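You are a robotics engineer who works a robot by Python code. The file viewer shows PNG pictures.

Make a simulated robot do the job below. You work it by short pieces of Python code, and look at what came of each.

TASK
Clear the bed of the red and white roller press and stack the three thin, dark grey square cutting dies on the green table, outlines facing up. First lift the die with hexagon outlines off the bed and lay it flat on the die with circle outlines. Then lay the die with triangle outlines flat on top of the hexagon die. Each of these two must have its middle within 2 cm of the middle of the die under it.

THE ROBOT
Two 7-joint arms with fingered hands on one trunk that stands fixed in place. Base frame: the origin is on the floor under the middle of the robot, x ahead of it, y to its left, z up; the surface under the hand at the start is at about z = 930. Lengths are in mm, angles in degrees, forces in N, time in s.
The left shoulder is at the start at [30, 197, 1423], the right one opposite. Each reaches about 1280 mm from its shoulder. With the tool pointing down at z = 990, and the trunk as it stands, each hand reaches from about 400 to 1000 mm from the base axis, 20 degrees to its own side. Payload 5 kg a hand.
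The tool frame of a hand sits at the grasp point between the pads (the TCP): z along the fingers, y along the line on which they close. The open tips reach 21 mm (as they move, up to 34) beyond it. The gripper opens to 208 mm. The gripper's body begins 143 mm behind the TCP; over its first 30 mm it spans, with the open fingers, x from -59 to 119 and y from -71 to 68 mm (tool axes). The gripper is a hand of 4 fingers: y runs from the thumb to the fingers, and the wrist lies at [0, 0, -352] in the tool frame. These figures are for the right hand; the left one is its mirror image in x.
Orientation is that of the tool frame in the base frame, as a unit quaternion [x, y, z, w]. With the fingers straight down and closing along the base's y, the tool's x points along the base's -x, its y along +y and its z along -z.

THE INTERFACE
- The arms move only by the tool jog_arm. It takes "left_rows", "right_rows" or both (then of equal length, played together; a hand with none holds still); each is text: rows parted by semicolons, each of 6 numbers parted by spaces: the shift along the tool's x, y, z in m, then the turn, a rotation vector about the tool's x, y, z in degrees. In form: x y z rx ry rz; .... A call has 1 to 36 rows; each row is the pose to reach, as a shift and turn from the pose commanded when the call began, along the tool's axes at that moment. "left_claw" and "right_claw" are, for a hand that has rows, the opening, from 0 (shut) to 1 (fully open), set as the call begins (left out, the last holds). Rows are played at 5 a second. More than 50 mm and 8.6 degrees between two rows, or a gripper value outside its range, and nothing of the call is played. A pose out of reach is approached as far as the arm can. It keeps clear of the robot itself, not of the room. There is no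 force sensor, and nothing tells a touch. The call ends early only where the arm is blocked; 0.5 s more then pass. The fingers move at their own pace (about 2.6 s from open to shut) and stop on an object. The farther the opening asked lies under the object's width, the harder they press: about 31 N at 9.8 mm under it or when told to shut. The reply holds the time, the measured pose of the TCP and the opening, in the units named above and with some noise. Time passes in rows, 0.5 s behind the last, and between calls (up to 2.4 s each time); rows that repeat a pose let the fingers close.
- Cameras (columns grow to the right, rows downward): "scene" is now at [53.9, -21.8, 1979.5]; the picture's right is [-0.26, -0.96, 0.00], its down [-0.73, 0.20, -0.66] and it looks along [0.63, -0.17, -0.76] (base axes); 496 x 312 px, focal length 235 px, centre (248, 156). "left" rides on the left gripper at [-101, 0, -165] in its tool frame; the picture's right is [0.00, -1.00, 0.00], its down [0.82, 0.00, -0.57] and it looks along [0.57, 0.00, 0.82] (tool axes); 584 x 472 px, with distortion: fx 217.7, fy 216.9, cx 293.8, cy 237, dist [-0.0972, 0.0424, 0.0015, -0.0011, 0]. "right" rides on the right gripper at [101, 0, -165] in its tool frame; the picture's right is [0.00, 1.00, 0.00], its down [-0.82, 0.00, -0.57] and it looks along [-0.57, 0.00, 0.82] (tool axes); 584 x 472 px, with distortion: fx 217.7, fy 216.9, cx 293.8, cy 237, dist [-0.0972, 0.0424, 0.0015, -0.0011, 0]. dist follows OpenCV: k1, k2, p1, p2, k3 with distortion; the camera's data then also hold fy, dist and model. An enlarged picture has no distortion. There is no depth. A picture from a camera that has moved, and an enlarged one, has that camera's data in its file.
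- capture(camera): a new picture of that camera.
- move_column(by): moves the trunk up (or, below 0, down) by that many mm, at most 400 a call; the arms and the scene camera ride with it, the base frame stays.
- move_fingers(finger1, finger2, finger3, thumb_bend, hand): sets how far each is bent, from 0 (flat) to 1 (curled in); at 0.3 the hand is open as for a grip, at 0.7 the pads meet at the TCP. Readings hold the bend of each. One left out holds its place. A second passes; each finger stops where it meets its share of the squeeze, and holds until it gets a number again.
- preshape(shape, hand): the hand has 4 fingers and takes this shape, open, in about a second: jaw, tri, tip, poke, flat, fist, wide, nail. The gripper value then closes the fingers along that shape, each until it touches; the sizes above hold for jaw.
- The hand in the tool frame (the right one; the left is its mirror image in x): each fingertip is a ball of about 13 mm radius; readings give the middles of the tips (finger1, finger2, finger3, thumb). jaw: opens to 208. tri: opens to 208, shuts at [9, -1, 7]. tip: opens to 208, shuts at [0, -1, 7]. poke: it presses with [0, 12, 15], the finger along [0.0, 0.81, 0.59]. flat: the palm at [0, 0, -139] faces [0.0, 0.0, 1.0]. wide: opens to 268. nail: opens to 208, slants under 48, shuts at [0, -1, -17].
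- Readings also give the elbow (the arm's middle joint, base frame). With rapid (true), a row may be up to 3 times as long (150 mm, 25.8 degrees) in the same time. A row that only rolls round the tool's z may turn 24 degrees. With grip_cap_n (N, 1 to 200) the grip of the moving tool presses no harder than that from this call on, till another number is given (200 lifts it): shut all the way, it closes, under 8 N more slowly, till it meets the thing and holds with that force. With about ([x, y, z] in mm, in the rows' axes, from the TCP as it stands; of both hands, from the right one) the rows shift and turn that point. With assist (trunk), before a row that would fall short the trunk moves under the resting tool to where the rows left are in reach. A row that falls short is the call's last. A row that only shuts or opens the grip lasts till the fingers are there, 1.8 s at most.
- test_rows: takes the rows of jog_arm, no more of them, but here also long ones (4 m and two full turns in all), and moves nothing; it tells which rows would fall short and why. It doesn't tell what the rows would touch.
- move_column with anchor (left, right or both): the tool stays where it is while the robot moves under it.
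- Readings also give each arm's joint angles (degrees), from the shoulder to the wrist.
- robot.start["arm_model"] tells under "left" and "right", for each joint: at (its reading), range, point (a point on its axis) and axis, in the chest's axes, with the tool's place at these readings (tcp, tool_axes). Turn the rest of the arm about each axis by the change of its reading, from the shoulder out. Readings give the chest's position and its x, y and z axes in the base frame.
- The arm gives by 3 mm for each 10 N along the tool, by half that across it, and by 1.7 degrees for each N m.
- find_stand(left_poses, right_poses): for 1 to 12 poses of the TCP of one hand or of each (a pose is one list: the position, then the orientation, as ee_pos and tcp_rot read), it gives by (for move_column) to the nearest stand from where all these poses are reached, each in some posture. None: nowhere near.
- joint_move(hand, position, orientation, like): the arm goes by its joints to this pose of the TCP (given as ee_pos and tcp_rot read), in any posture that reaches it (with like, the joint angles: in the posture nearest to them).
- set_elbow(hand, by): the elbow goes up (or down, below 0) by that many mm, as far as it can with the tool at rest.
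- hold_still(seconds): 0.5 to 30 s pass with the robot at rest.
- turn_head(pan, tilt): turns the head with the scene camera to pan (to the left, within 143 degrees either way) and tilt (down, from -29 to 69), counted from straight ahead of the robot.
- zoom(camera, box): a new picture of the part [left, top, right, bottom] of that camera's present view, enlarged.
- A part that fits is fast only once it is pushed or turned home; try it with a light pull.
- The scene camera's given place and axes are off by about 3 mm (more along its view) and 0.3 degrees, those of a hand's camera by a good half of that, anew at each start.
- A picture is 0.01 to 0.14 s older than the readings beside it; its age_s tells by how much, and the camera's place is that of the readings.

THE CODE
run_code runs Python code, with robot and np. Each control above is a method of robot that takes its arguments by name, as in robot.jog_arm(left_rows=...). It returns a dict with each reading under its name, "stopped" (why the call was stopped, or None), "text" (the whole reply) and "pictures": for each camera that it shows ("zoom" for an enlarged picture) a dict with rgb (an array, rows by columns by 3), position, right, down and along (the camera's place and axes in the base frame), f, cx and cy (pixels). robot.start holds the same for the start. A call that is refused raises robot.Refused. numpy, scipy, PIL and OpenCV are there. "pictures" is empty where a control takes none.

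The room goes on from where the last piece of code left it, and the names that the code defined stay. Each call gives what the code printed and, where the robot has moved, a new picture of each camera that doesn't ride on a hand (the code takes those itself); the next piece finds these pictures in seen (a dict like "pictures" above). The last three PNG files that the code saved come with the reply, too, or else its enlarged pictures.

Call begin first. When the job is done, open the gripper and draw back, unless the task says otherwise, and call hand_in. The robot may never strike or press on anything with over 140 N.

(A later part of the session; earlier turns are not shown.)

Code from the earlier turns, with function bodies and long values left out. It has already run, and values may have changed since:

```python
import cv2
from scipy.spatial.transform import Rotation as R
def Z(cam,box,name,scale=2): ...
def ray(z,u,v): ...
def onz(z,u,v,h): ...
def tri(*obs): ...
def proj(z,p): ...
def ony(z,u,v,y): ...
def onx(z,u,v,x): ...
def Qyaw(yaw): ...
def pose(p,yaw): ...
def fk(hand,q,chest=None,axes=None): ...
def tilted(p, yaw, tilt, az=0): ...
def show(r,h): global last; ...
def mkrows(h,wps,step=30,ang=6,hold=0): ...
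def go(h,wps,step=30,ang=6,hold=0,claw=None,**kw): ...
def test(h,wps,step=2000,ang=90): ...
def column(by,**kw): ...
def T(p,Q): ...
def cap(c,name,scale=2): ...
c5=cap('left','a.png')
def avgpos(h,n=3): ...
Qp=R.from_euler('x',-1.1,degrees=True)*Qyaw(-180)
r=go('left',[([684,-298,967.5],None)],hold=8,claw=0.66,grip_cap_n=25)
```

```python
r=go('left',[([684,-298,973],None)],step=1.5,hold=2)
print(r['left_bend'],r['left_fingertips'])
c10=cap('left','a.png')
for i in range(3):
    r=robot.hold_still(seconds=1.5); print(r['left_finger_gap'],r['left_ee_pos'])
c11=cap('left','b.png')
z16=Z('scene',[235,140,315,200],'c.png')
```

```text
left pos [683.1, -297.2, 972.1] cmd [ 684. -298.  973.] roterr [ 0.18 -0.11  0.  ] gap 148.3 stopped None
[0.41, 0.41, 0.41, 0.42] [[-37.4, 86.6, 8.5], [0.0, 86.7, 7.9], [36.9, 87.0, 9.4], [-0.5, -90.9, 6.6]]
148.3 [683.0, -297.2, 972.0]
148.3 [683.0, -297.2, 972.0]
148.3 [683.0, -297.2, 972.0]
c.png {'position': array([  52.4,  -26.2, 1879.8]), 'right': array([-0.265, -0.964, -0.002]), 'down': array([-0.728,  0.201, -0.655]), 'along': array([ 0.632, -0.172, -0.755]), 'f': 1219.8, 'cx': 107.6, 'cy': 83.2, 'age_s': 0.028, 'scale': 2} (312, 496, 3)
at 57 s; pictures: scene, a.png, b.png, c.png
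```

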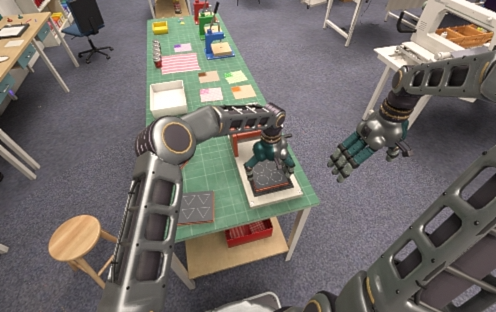

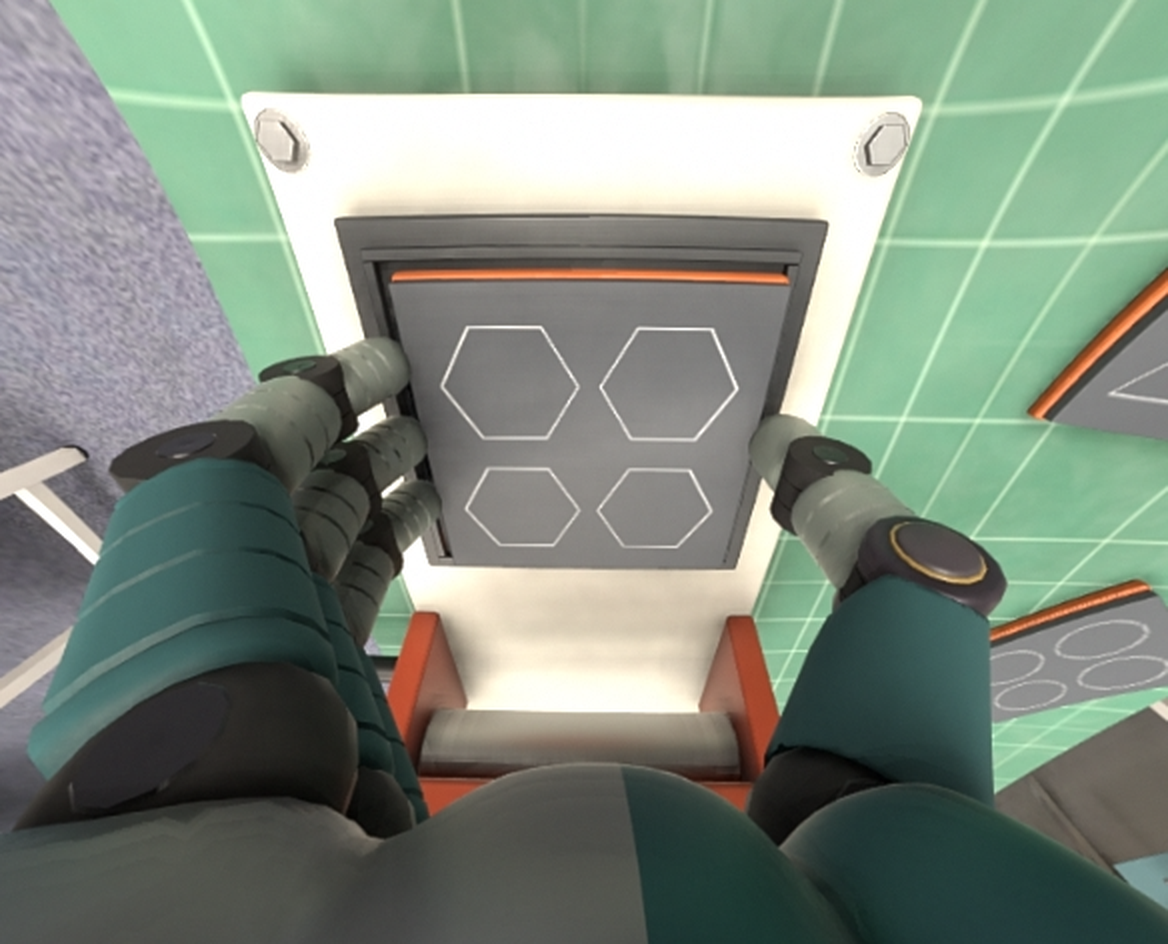

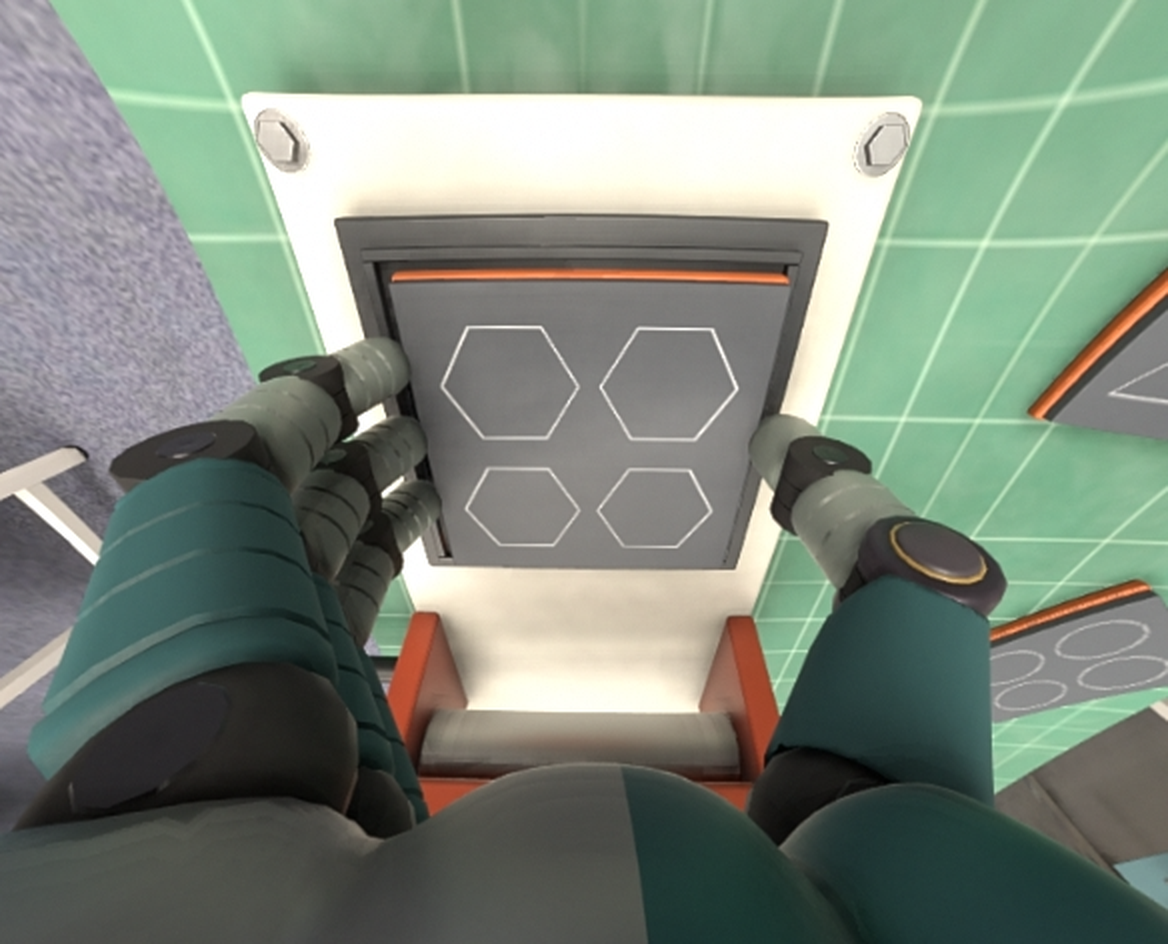

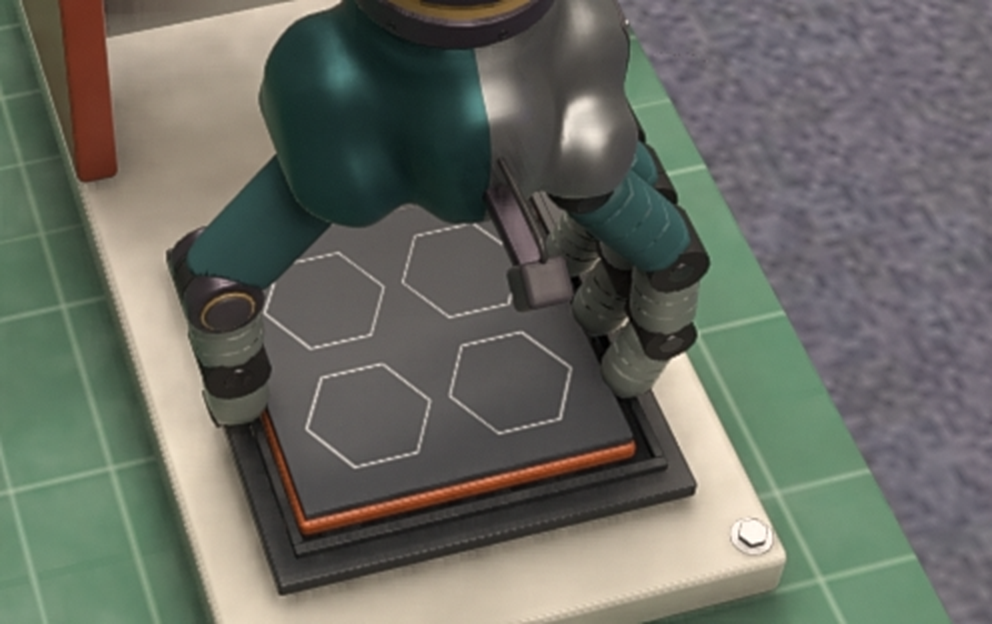

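```python
r=go('left',[([684,-298,980],None)],step=2,hold=0)
r=go('left',[([684,-298,996],None)],step=4,hold=2)
print(r['left_bend'],r['left_fingertips'])
c12=cap('left','a.png')
z16=Z('scene',[235,140,315,200],'c.png')
```

```text
left pos [682.6, -297.3, 979.0] cmd [ 684. -298.  980.] roterr [ 0.18 -0.11  0.  ] gap 148.2 stopped None
left pos [683.3, -297.3, 994.4] cmd [ 684. -298.  996.] roterr [ 0.18 -0.11  0.  ] gap 135.3 stopped None
[0.44, 0.44, 0.44, 0.44] [[-37.0, 81.3, 8.5], [0.4, 81.1, 7.5], [36.7, 81.1, 8.8], [0.6, -83.6, 6.5]]
c.png {'position': array([  52.2,  -26.1, 1879.8]), 'right': array([-0.265, -0.964, -0.002]), 'down': array([-0.728,  0.201, -0.656]), 'along': array([ 0.632, -0.172, -0.755]), 'f': 1219.8, 'cx': 107.6, 'cy': 83.2, 'age_s': 0.046, 'scale': 2} (312, 496, 3)
at 60 s; pictures: scene, a.png, c.png
```

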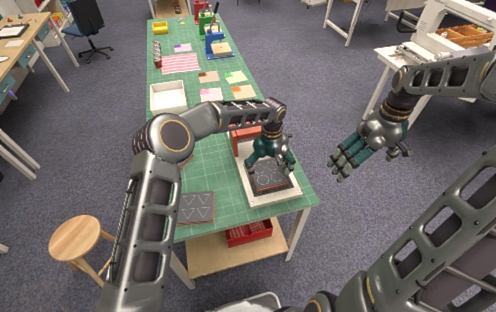

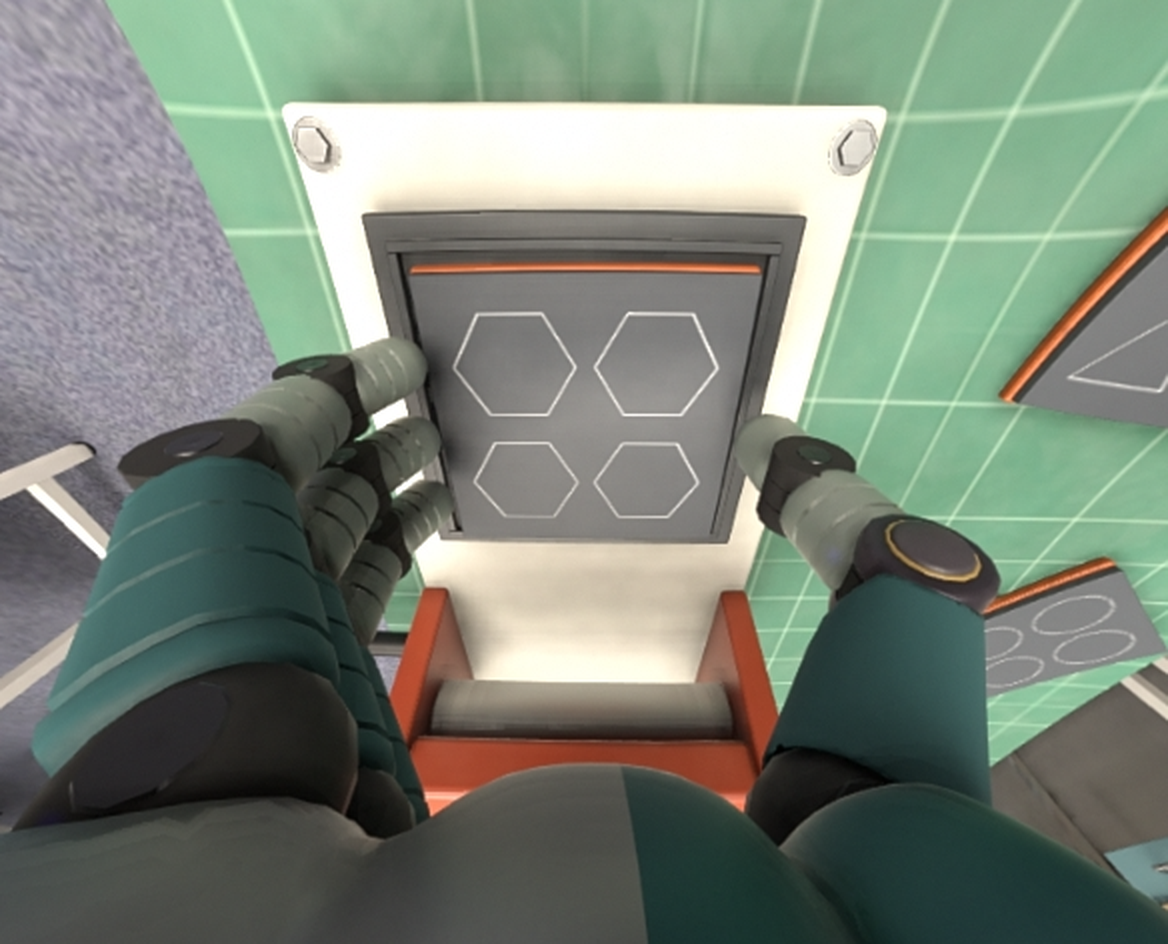

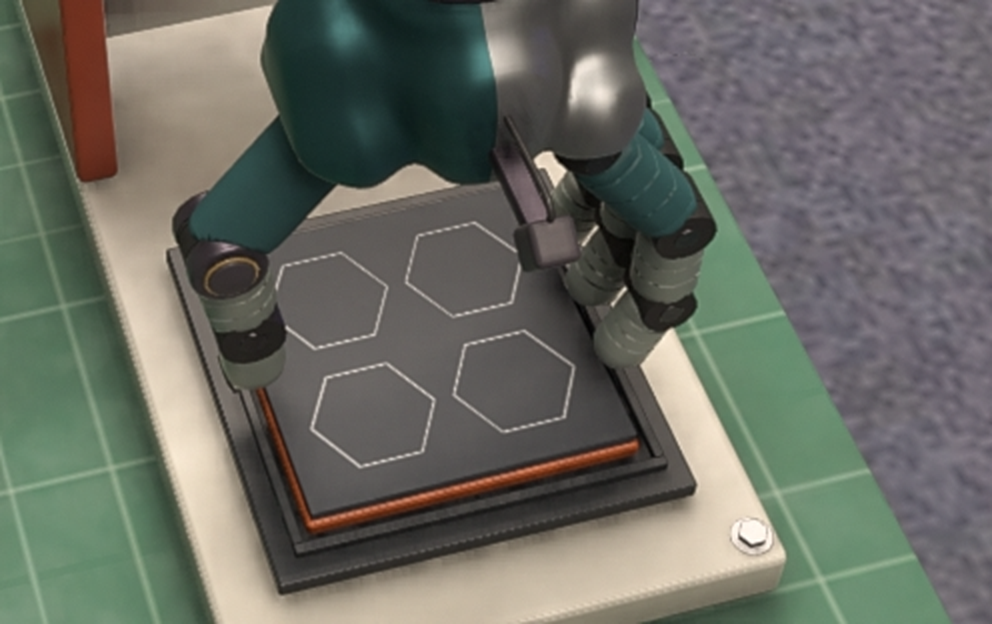

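```python
def sub(a,b,box):
    x0,y0,x1,y1=box
    A=cv2.cvtColor(a['rgb'],cv2.COLOR_RGB2GRAY).astype(np.float32)[y0:y1,x0:x1];B=cv2.cvtColor(b['rgb'],cv2.COLOR_RGB2GRAY).astype(np.float32)[y0:y1,x0:x1]
    W=np.eye(2,3,dtype=np.float32)
    cc,W=cv2.findTransformECC(A,B,W,cv2.MOTION_AFFINE); return W
print(sub(c10,c11,(220,155,372,280)))
for h in [956,958]:
    P=np.array([onz(c12,*p,h) for p in [(454,366),(718,368),(473,481),(699,483)]]); print(h,P.round(1),P.mean(0))
    P=np.array([onz(c5,*p,h) for p in [(460,360),(710,360),(478,471),(692,471)]]); print(h,P.round(1),P.mean(0))
r=go('left',[([693,-299.5,990],None)],hold=4,claw=0.82)
c13=cap('left','a.png')
z17=Z('left',[180,100,410,290],'b.png')
```

```text
[[ 1.     0.     0.019]
 [ 0.     1.    -0.02 ]]
956 [[ 659.7 -365.   956. ]
 [ 659.5 -233.9  956. ]
 [ 730.5 -365.6  956. ]
 [ 730.  -233.3  956. ]] [ 694.92  -299.441  956.   ]
956 [[ 659.  -366.2  956. ]
 [ 658.7 -235.4  956. ]
 [ 729.6 -366.3  956. ]
 [ 729.5 -235.4  956. ]] [ 694.203 -300.838  956.   ]
958 [[ 658.9 -364.3  958. ]
 [ 658.7 -234.5  958. ]
 [ 729.1 -364.9  958. ]
 [ 728.6 -233.9  958. ]] [ 693.817 -299.4    958.   ]
958 [[ 658.3 -365.6  958. ]
 [ 658.  -236.   958. ]
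 [ 728.2 -365.7  958. ]
 [ 728.1 -236.   958. ]] [ 693.162 -300.831  958.   ]
left pos [692.0, -297.0, 989.1] cmd [ 693.  -299.5  990. ] roterr [ 0.18 -0.11  0.  ] gap 167.1 stopped None
b.png {'position': array([ 590.8, -294.9, 1154.2]), 'right': array([-0.003,  1.   , -0.016]), 'down': array([0.82 , 0.012, 0.572]), 'along': array([ 0.572, -0.011, -0.82 ]), 'f': 516.4, 'cx': 288.0, 'cy': 344.9, 'age_s': 0.018, 'scale': 2} (475, 584, 3)
at 61 s; pictures: scene, a.png, b.png
```

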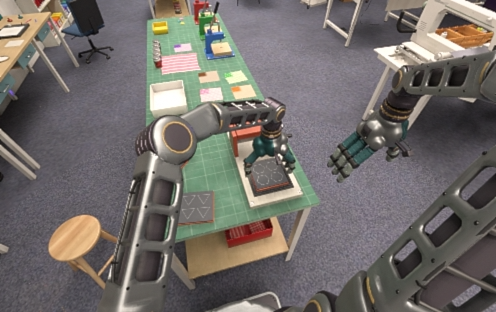

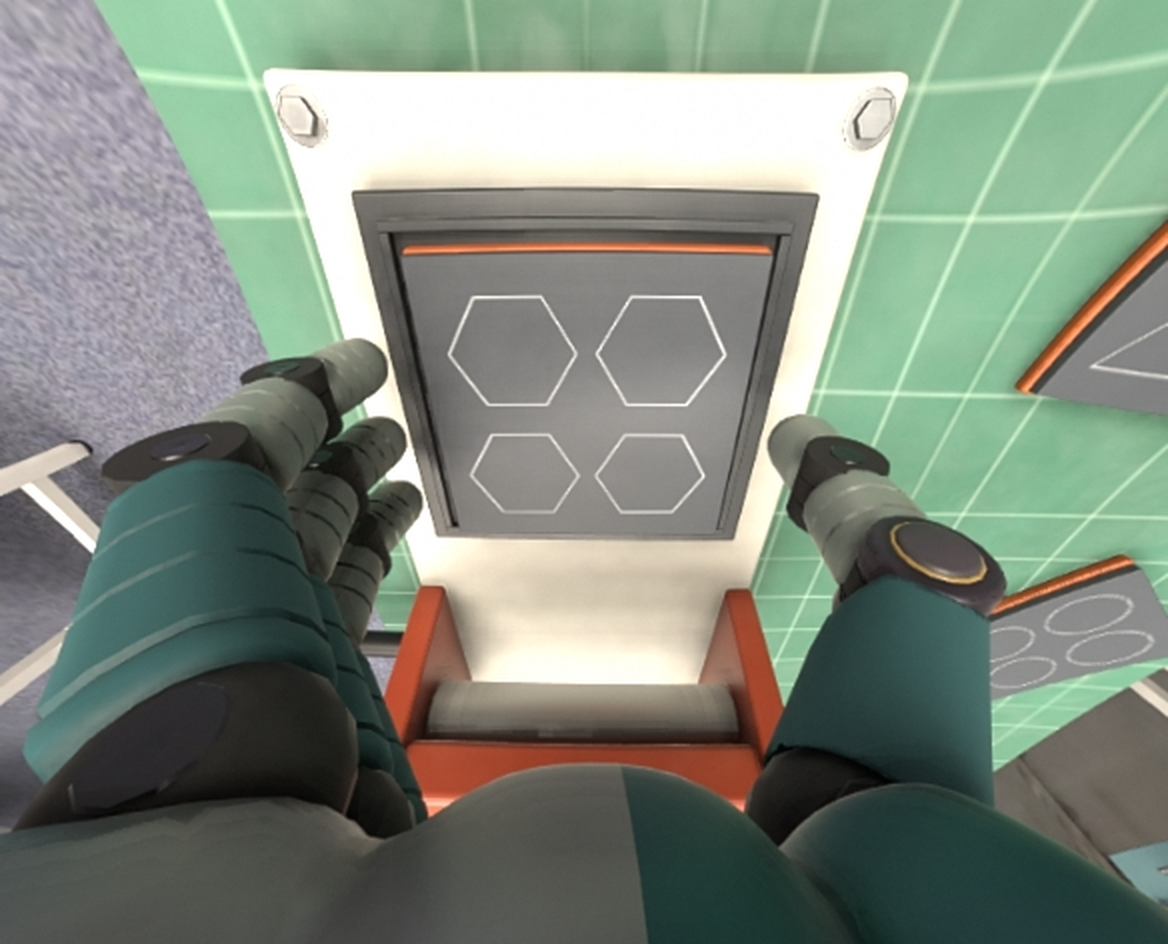

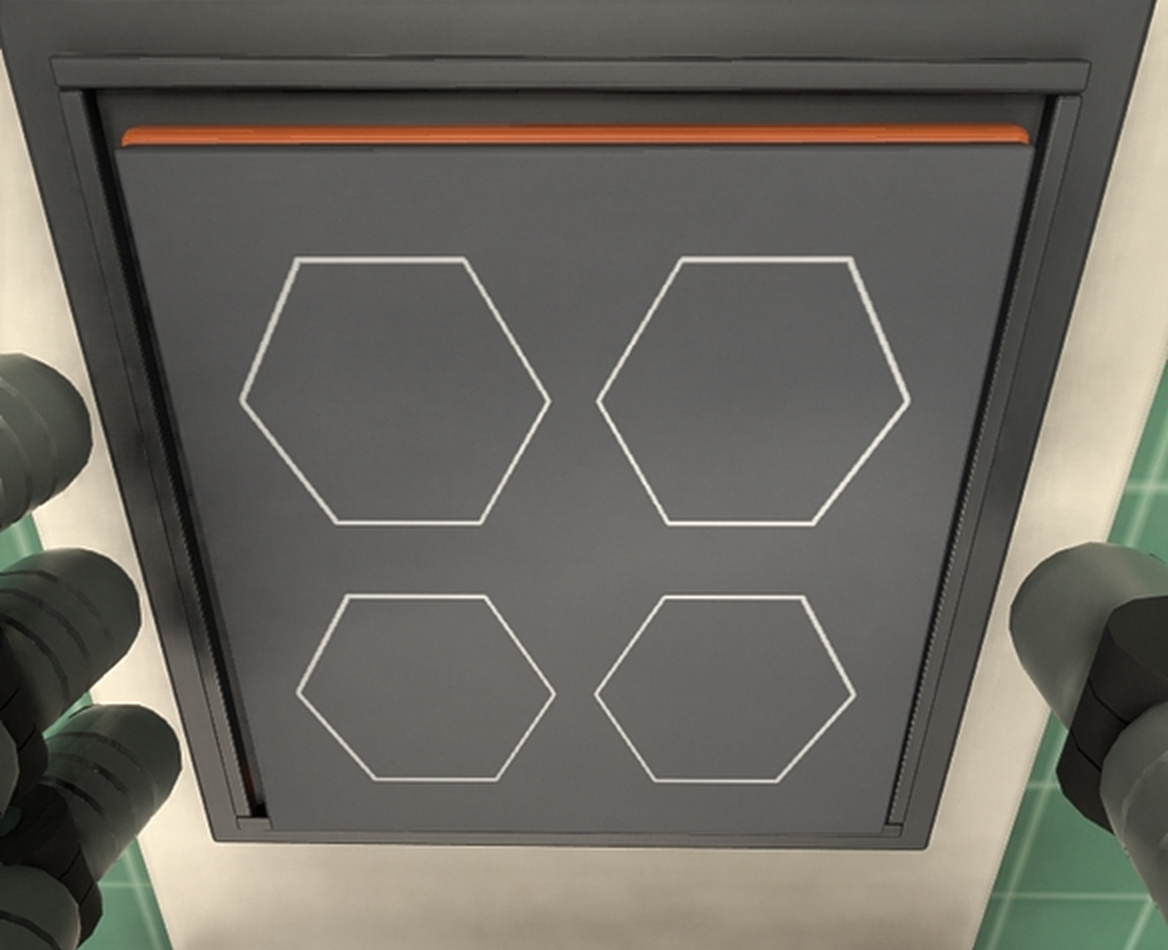

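```python
r=go('left',[([693.5,-298,985],None)],hold=4,claw=0.795)
r=go('left',[([693.5,-298,972],None)],step=4,hold=0)
r=go('left',[([693.5,-298,966.8],None)],step=2,hold=1)
print(r['left_fingertips'])
r=go('left',[([693.5,-298,966.8],None)],hold=8,claw=0.6,grip_cap_n=25)
print(r['left_bend'],r['left_fingertips'])
c14=cap('left','a.png')
za=Z('left',[170,150,260,270],'b.png')
zb=Z('left',[350,180,440,270],'c.png')
```

```text
left pos [692.2, -297.2, 983.9] cmd [ 693.5 -298.   985. ] roterr [ 0.18 -0.11  0.  ] gap 167.3 stopped None
left pos [691.4, -297.1, 972.5] cmd [ 693.5 -298.   972. ] roterr [ 0.3  -0.11  0.  ] gap 167.3 stopped None
left pos [691.7, -297.1, 966.9] cmd [ 693.5 -298.   966.8] roterr [ 0.07 -0.11  0.  ] gap 167.3 stopped None
[[-36.8, 96.7, 8.9], [-0.2, 96.6, 9.4], [37.2, 95.9, 9.3], [-0.2, -97.9, 5.7]]
left pos [691.1, -297.9, 968.7] cmd [ 693.5 -298.   966.8] roterr [ 0.18 -0.11  0.  ] gap 147.7 stopped None
[0.42, 0.42, 0.42, 0.41] [[-36.8, 86.8, 8.5], [-0.3, 86.6, 7.6], [37.2, 86.2, 7.8], [0.0, -91.7, 6.3]]
b.png {'position': array([ 591.2, -295.8, 1133.3]), 'right': array([-0.003,  1.   , -0.016]), 'down': array([0.82 , 0.011, 0.573]), 'along': array([ 0.573, -0.011, -0.82 ]), 'f': 826.8, 'cx': 600.8, 'cy': 345.7, 'age_s': 0.037, 'scale': 2} (475, 584, 3)
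c.png {'position': array([ 591.2, -295.8, 1133.3]), 'right': array([-0.003,  1.   , -0.016]), 'down': array([0.82 , 0.011, 0.573]), 'along': array([ 0.573, -0.011, -0.82 ]), 'f': 1094.9, 'cx': -235.5, 'cy': 302.1, 'age_s': 0.037, 'scale': 2} (475, 584, 3)
at 67 s; pictures: scene, a.png, b.png, c.png
```

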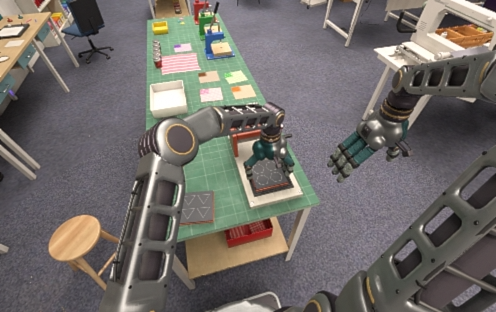

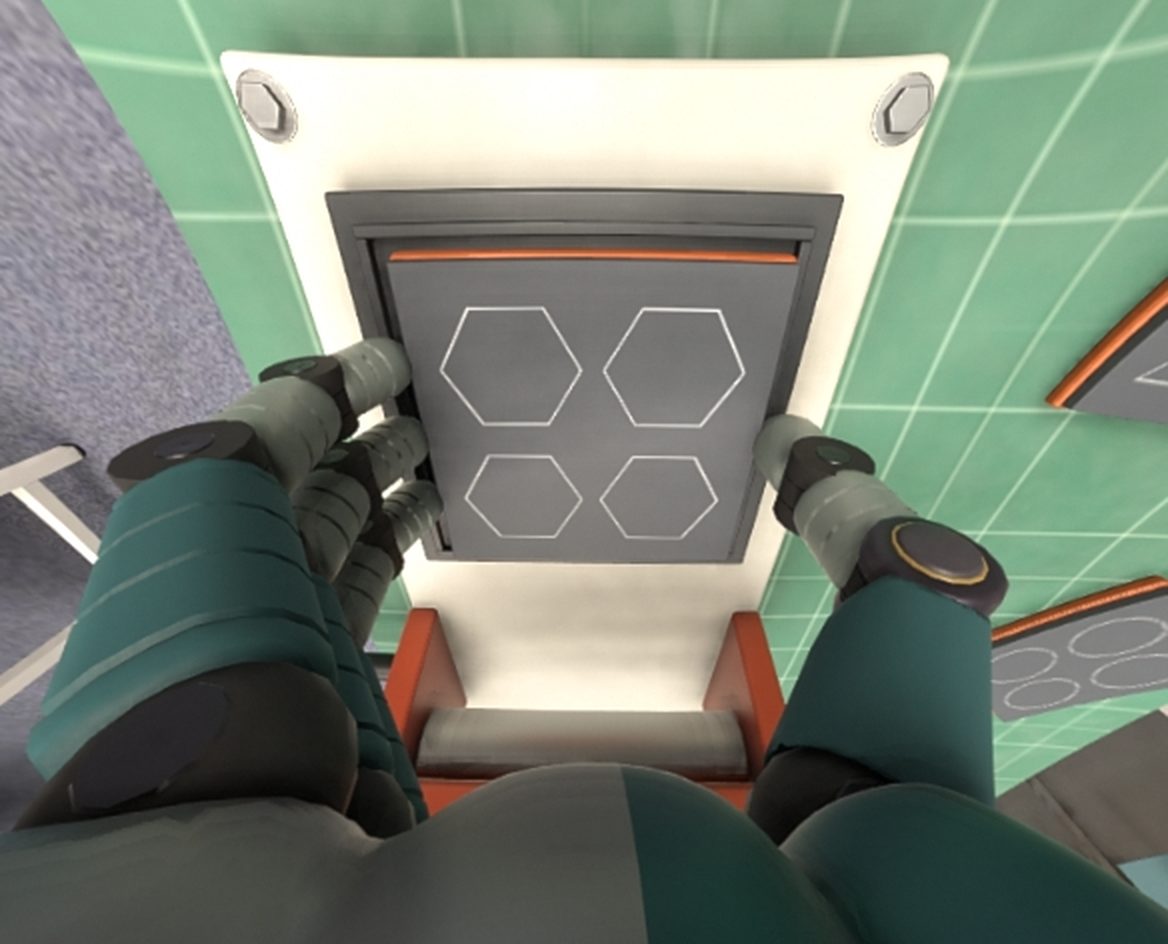

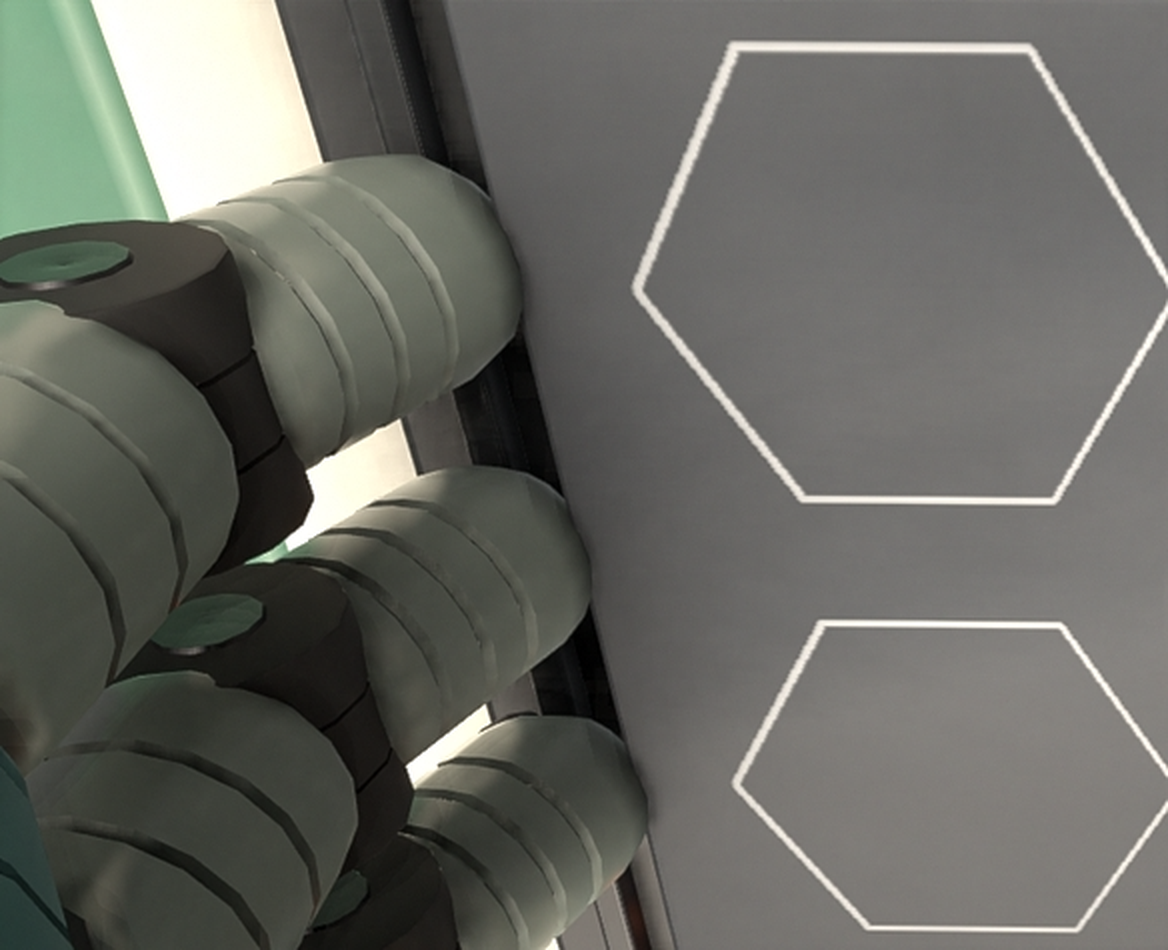

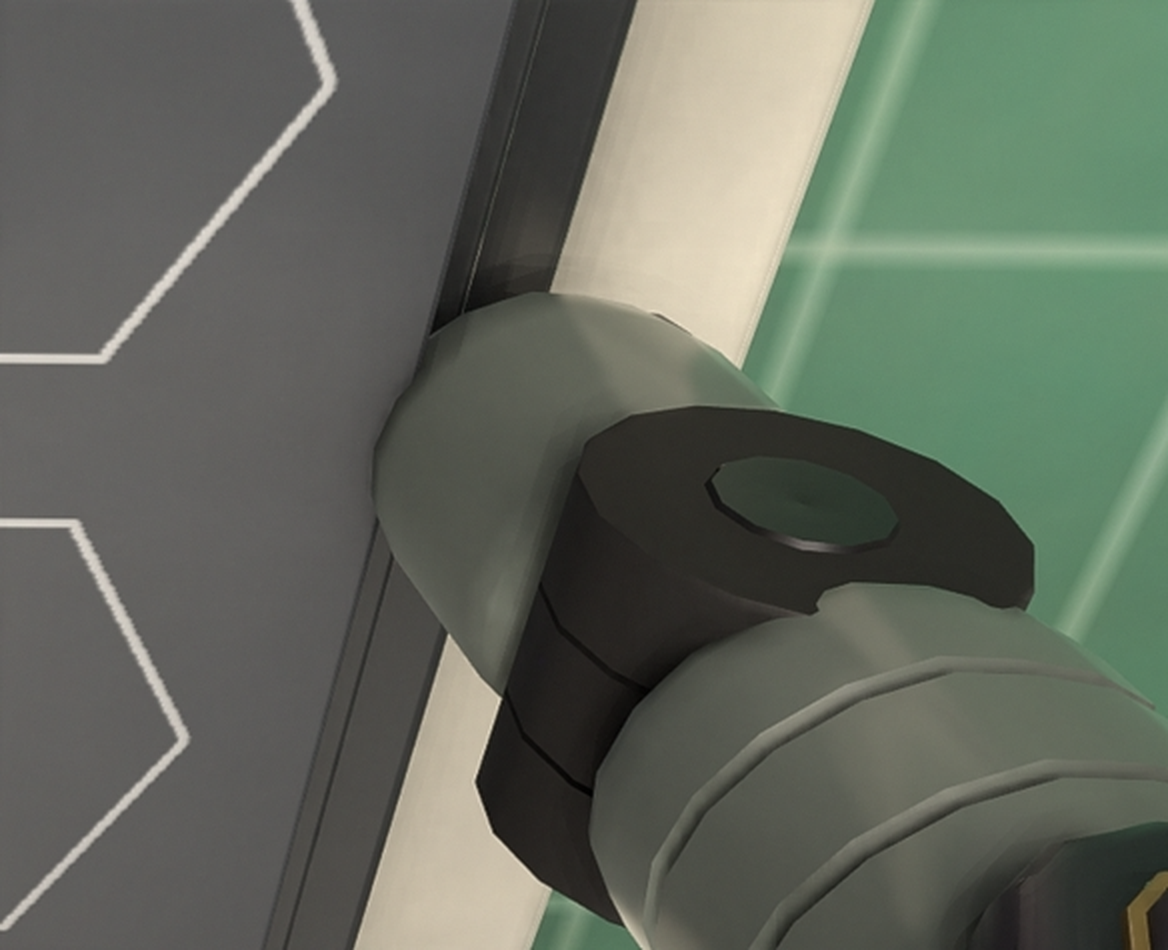

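```python
r=go('left',[([693.5,-298.5,978],None)],step=1.5,hold=0)
c15=cap('left','a.png')
print(sub(c14,c15,(225,150,372,272)))
def Rz(a): return R.from_euler('z',a,degrees=True)
if r['left_finger_gap']>144:
    r=go('left',[([693,-301,978],Rz(20)*Qp)],ang=2,hold=0)
    c16=cap('left','b.png')
    print(sub(c14,c16,(225,150,372,272)))
z16=Z('scene',[235,140,315,200],'c.png')
```

```text
left pos [692.5, -296.5, 975.8] cmd [ 693.5 -298.5  978. ] roterr [ 0.07 -0.11  0.  ] gap 146.2 stopped None
[[ 0.994 -0.003  1.1  ]
 [-0.002  0.995 -0.221]]
left pos [692.2, -299.9, 976.3] cmd [ 693. -301.  978.] roterr [0.13 0.22 0.15] gap 145.8 stopped None
[[ 0.986 -0.019  2.293]
 [-0.002  0.994 -0.248]]
c.png {'position': array([  52.5,  -26.3, 1880.2]), 'right': array([-0.265, -0.964, -0.002]), 'down': array([-0.728,  0.201, -0.655]), 'along': array([ 0.632, -0.172, -0.755]), 'f': 1219.8, 'cx': 107.6, 'cy': 83.2, 'age_s': 0.034, 'scale': 2} (312, 496, 3)
at 72 s; pictures: scene, a.png, b.png, c.png
```

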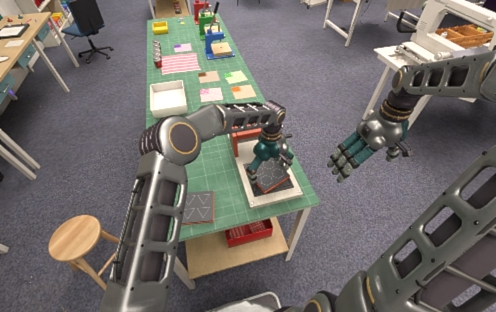

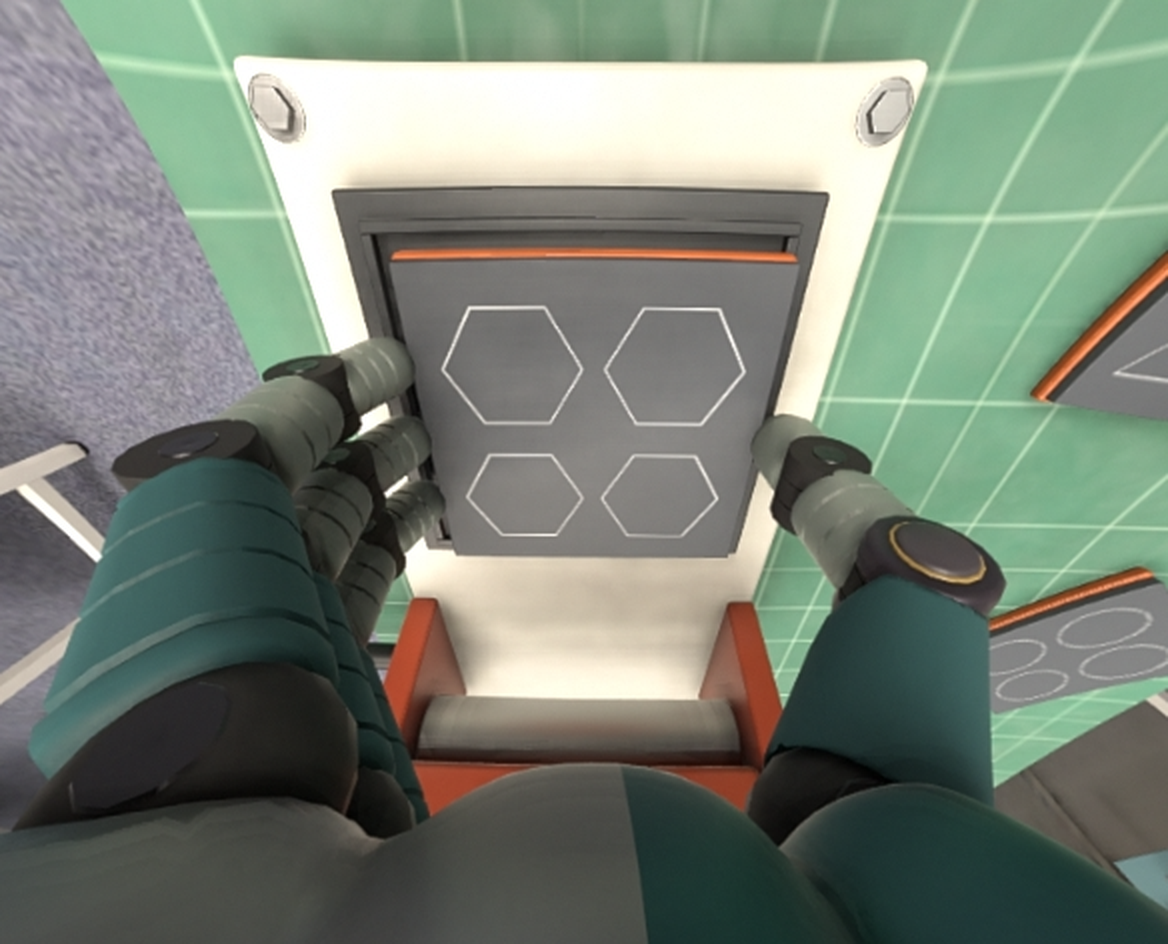

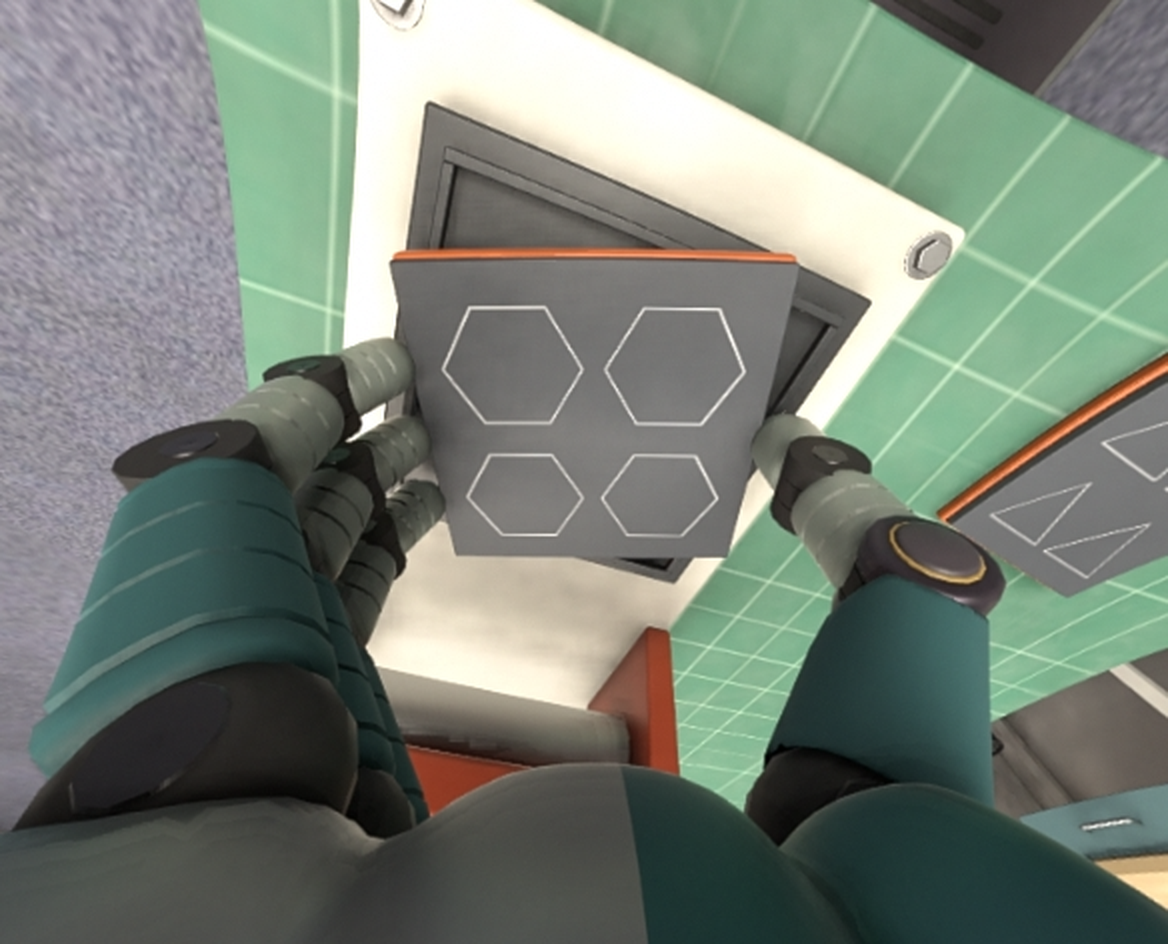

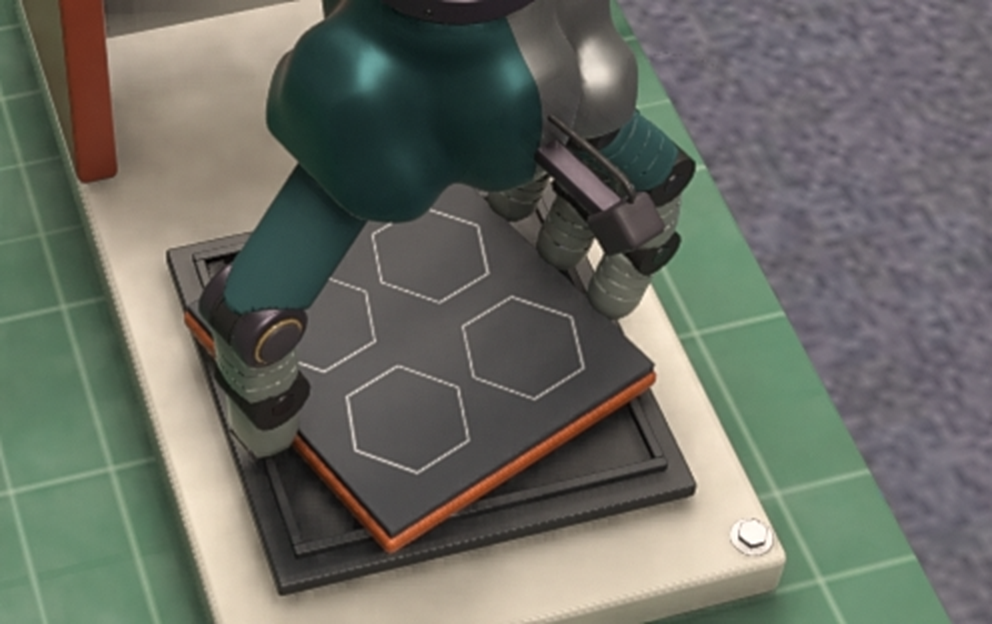

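```python
r=go('left',[([692,-301.5,978],Rz(46)*Qp)],ang=2,hold=0)
r=go('left',[([692,-301.5,974],None)],step=1.5,hold=1)
c17=cap('left','a.png')
r=go('left',[([692,-301.5,974],None)],hold=5,claw=0.83)
c18=cap('left','b.png')
z16=Z('scene',[235,140,315,200],'c.png')
```

```text
left pos [691.0, -300.8, 977.6] cmd [ 692.  -301.5  978. ] roterr [ 0.1   0.01 -0.1 ] gap 145.8 stopped None
left pos [690.0, -301.1, 975.3] cmd [ 692.  -301.5  974. ] roterr [0.37 0.25 0.01] gap 145.8 stopped None
left pos [690.7, -301.1, 973.3] cmd [ 692.  -301.5  974. ] roterr [0.2  0.06 0.05] gap 171.1 stopped None
c.png {'position': array([  52.1,  -26.2, 1880.3]), 'right': array([-0.265, -0.964, -0.002]), 'down': array([-0.728,  0.201, -0.656]), 'along': array([ 0.632, -0.172, -0.755]), 'f': 1219.8, 'cx': 107.6, 'cy': 83.2, 'age_s': 0.036, 'scale': 2} (312, 496, 3)
at 78 s; pictures: scene, a.png, b.png, c.png
```

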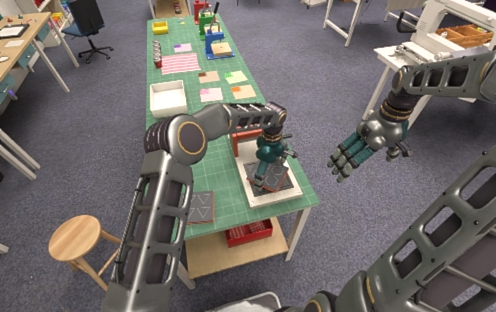

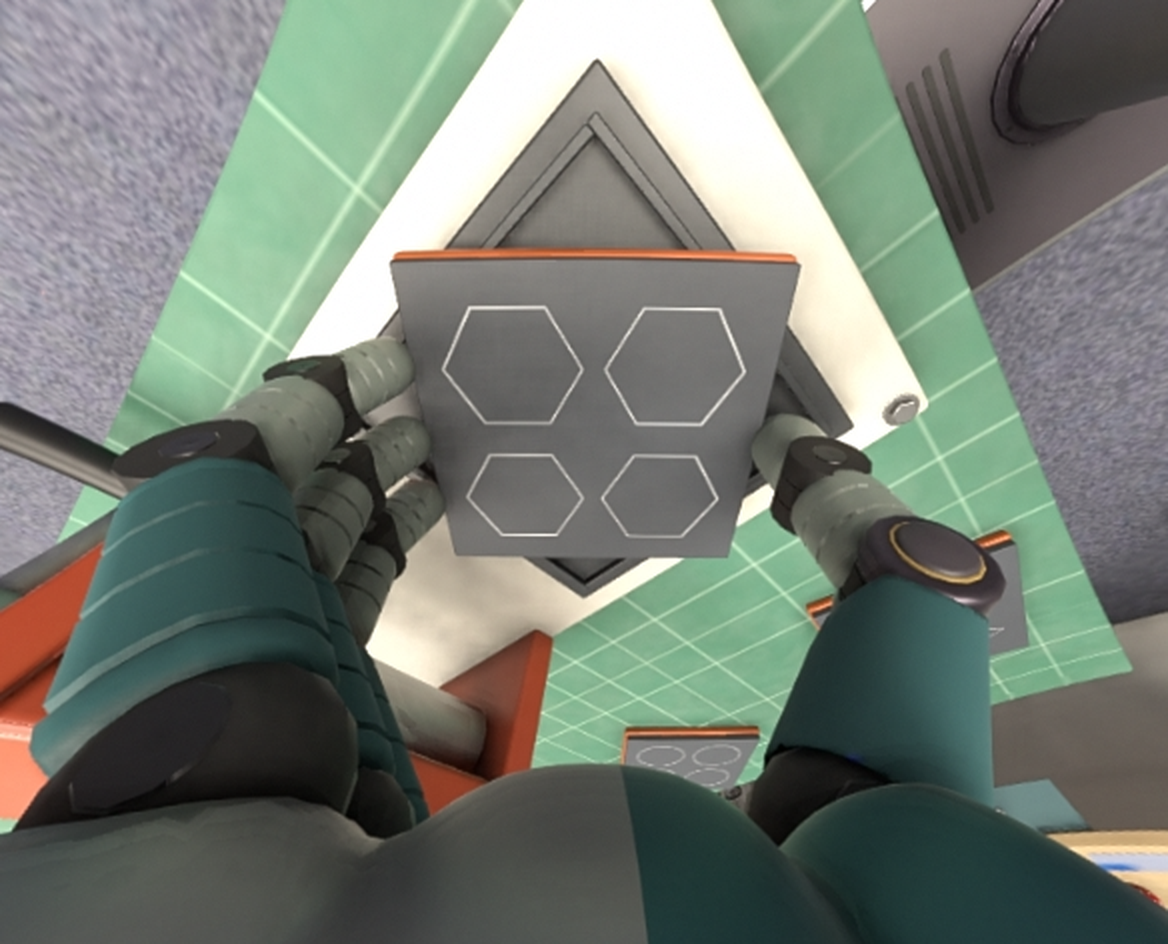

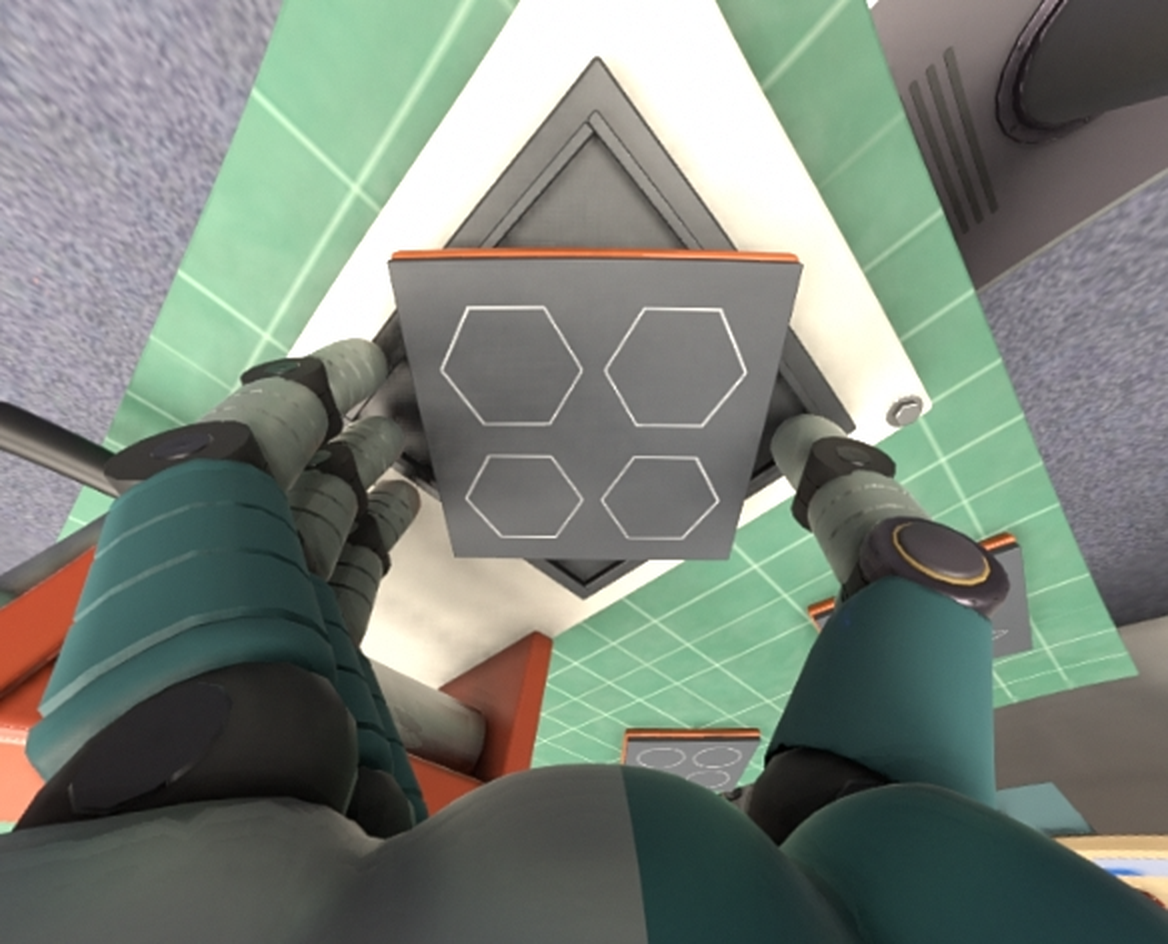

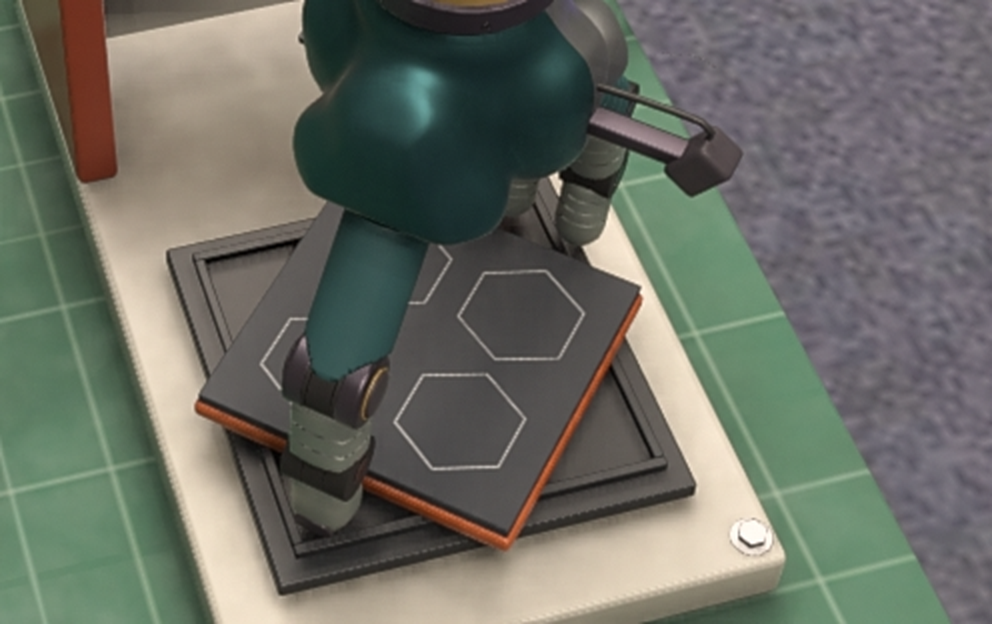

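```python
def Qg(yaw,roll): return Rz(yaw)*R.from_euler('x',roll,degrees=True)*Qyaw(-180)
ex=np.array([np.cos(np.radians(46)),np.sin(np.radians(46)),0]); ey=np.array([-ex[1],ex[0],0])
g=np.array([692,-301.5,0])-7*ex+2*ey
r=go('left',[(g+[0,0,974],Qg(46,-1.7))],step=4,hold=0)
for zz in [969,966.5]:
    r=go('left',[(g+[0,0,zz],None)],step=2,hold=1); print(r['left_fingertips'])
r=go('left',[(g+[0,0,966.2],None)],hold=8,claw=0.6,grip_cap_n=30)
print(r['left_bend'],r['left_fingertips'])
c19=cap('left','a.png')
za=Z('left',[170,150,260,270],'b.png')
zb=Z('left',[350,180,440,270],'c.png')
```

```text
left pos [683.6, -304.1, 974.5] cmd [ 685.7 -305.1  974. ] roterr [0.08 0.01 0.16] gap 171.1 stopped None
left pos [683.4, -303.9, 970.5] cmd [ 685.7 -305.1  969. ] roterr [ 0.58  0.59 -0.1 ] gap 172.2 stopped None
[[-37.4, 98.1, 9.4], [0.4, 98.7, 8.3], [37.2, 98.4, 9.0], [-0.3, -101.9, 5.0]]
left pos [682.8, -304.4, 971.1] cmd [ 685.7 -305.1  966.5] roterr [ 0.96  0.88 -0.1 ] gap 173.4 stopped None
[[-37.4, 98.1, 9.4], [0.4, 98.7, 8.3], [37.2, 98.4, 9.0], [-0.3, -101.5, 5.0]]
left pos [684.2, -304.9, 969.9] cmd [ 685.7 -305.1  966.2] roterr [0.7  0.89 0.05] gap 149.8 stopped None
[0.42, 0.42, 0.41, 0.4] [[-36.8, 85.5, 8.1], [0.6, 85.0, 8.0], [37.2, 86.8, 7.8], [0.5, -96.3, 5.8]]
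b.png {'position': array([ 614.8, -375. , 1137.1]), 'right': array([-0.723,  0.691, -0.009]), 'down': array([0.563, 0.598, 0.571]), 'along': array([ 0.4  ,  0.407, -0.821]), 'f': 826.8, 'cx': 600.8, 'cy': 345.7, 'age_s': 0.026, 'scale': 2} (475, 584, 3)
c.png {'position': array([ 614.8, -375. , 1137.1]), 'right': array([-0.723,  0.691, -0.009]), 'down': array([0.563, 0.598, 0.571]), 'along': array([ 0.4  ,  0.407, -0.821]), 'f': 1094.9, 'cx': -235.5, 'cy': 302.1, 'age_s': 0.026, 'scale': 2} (475, 584, 3)
at 83 s; pictures: scene, a.png, b.png, c.png
```

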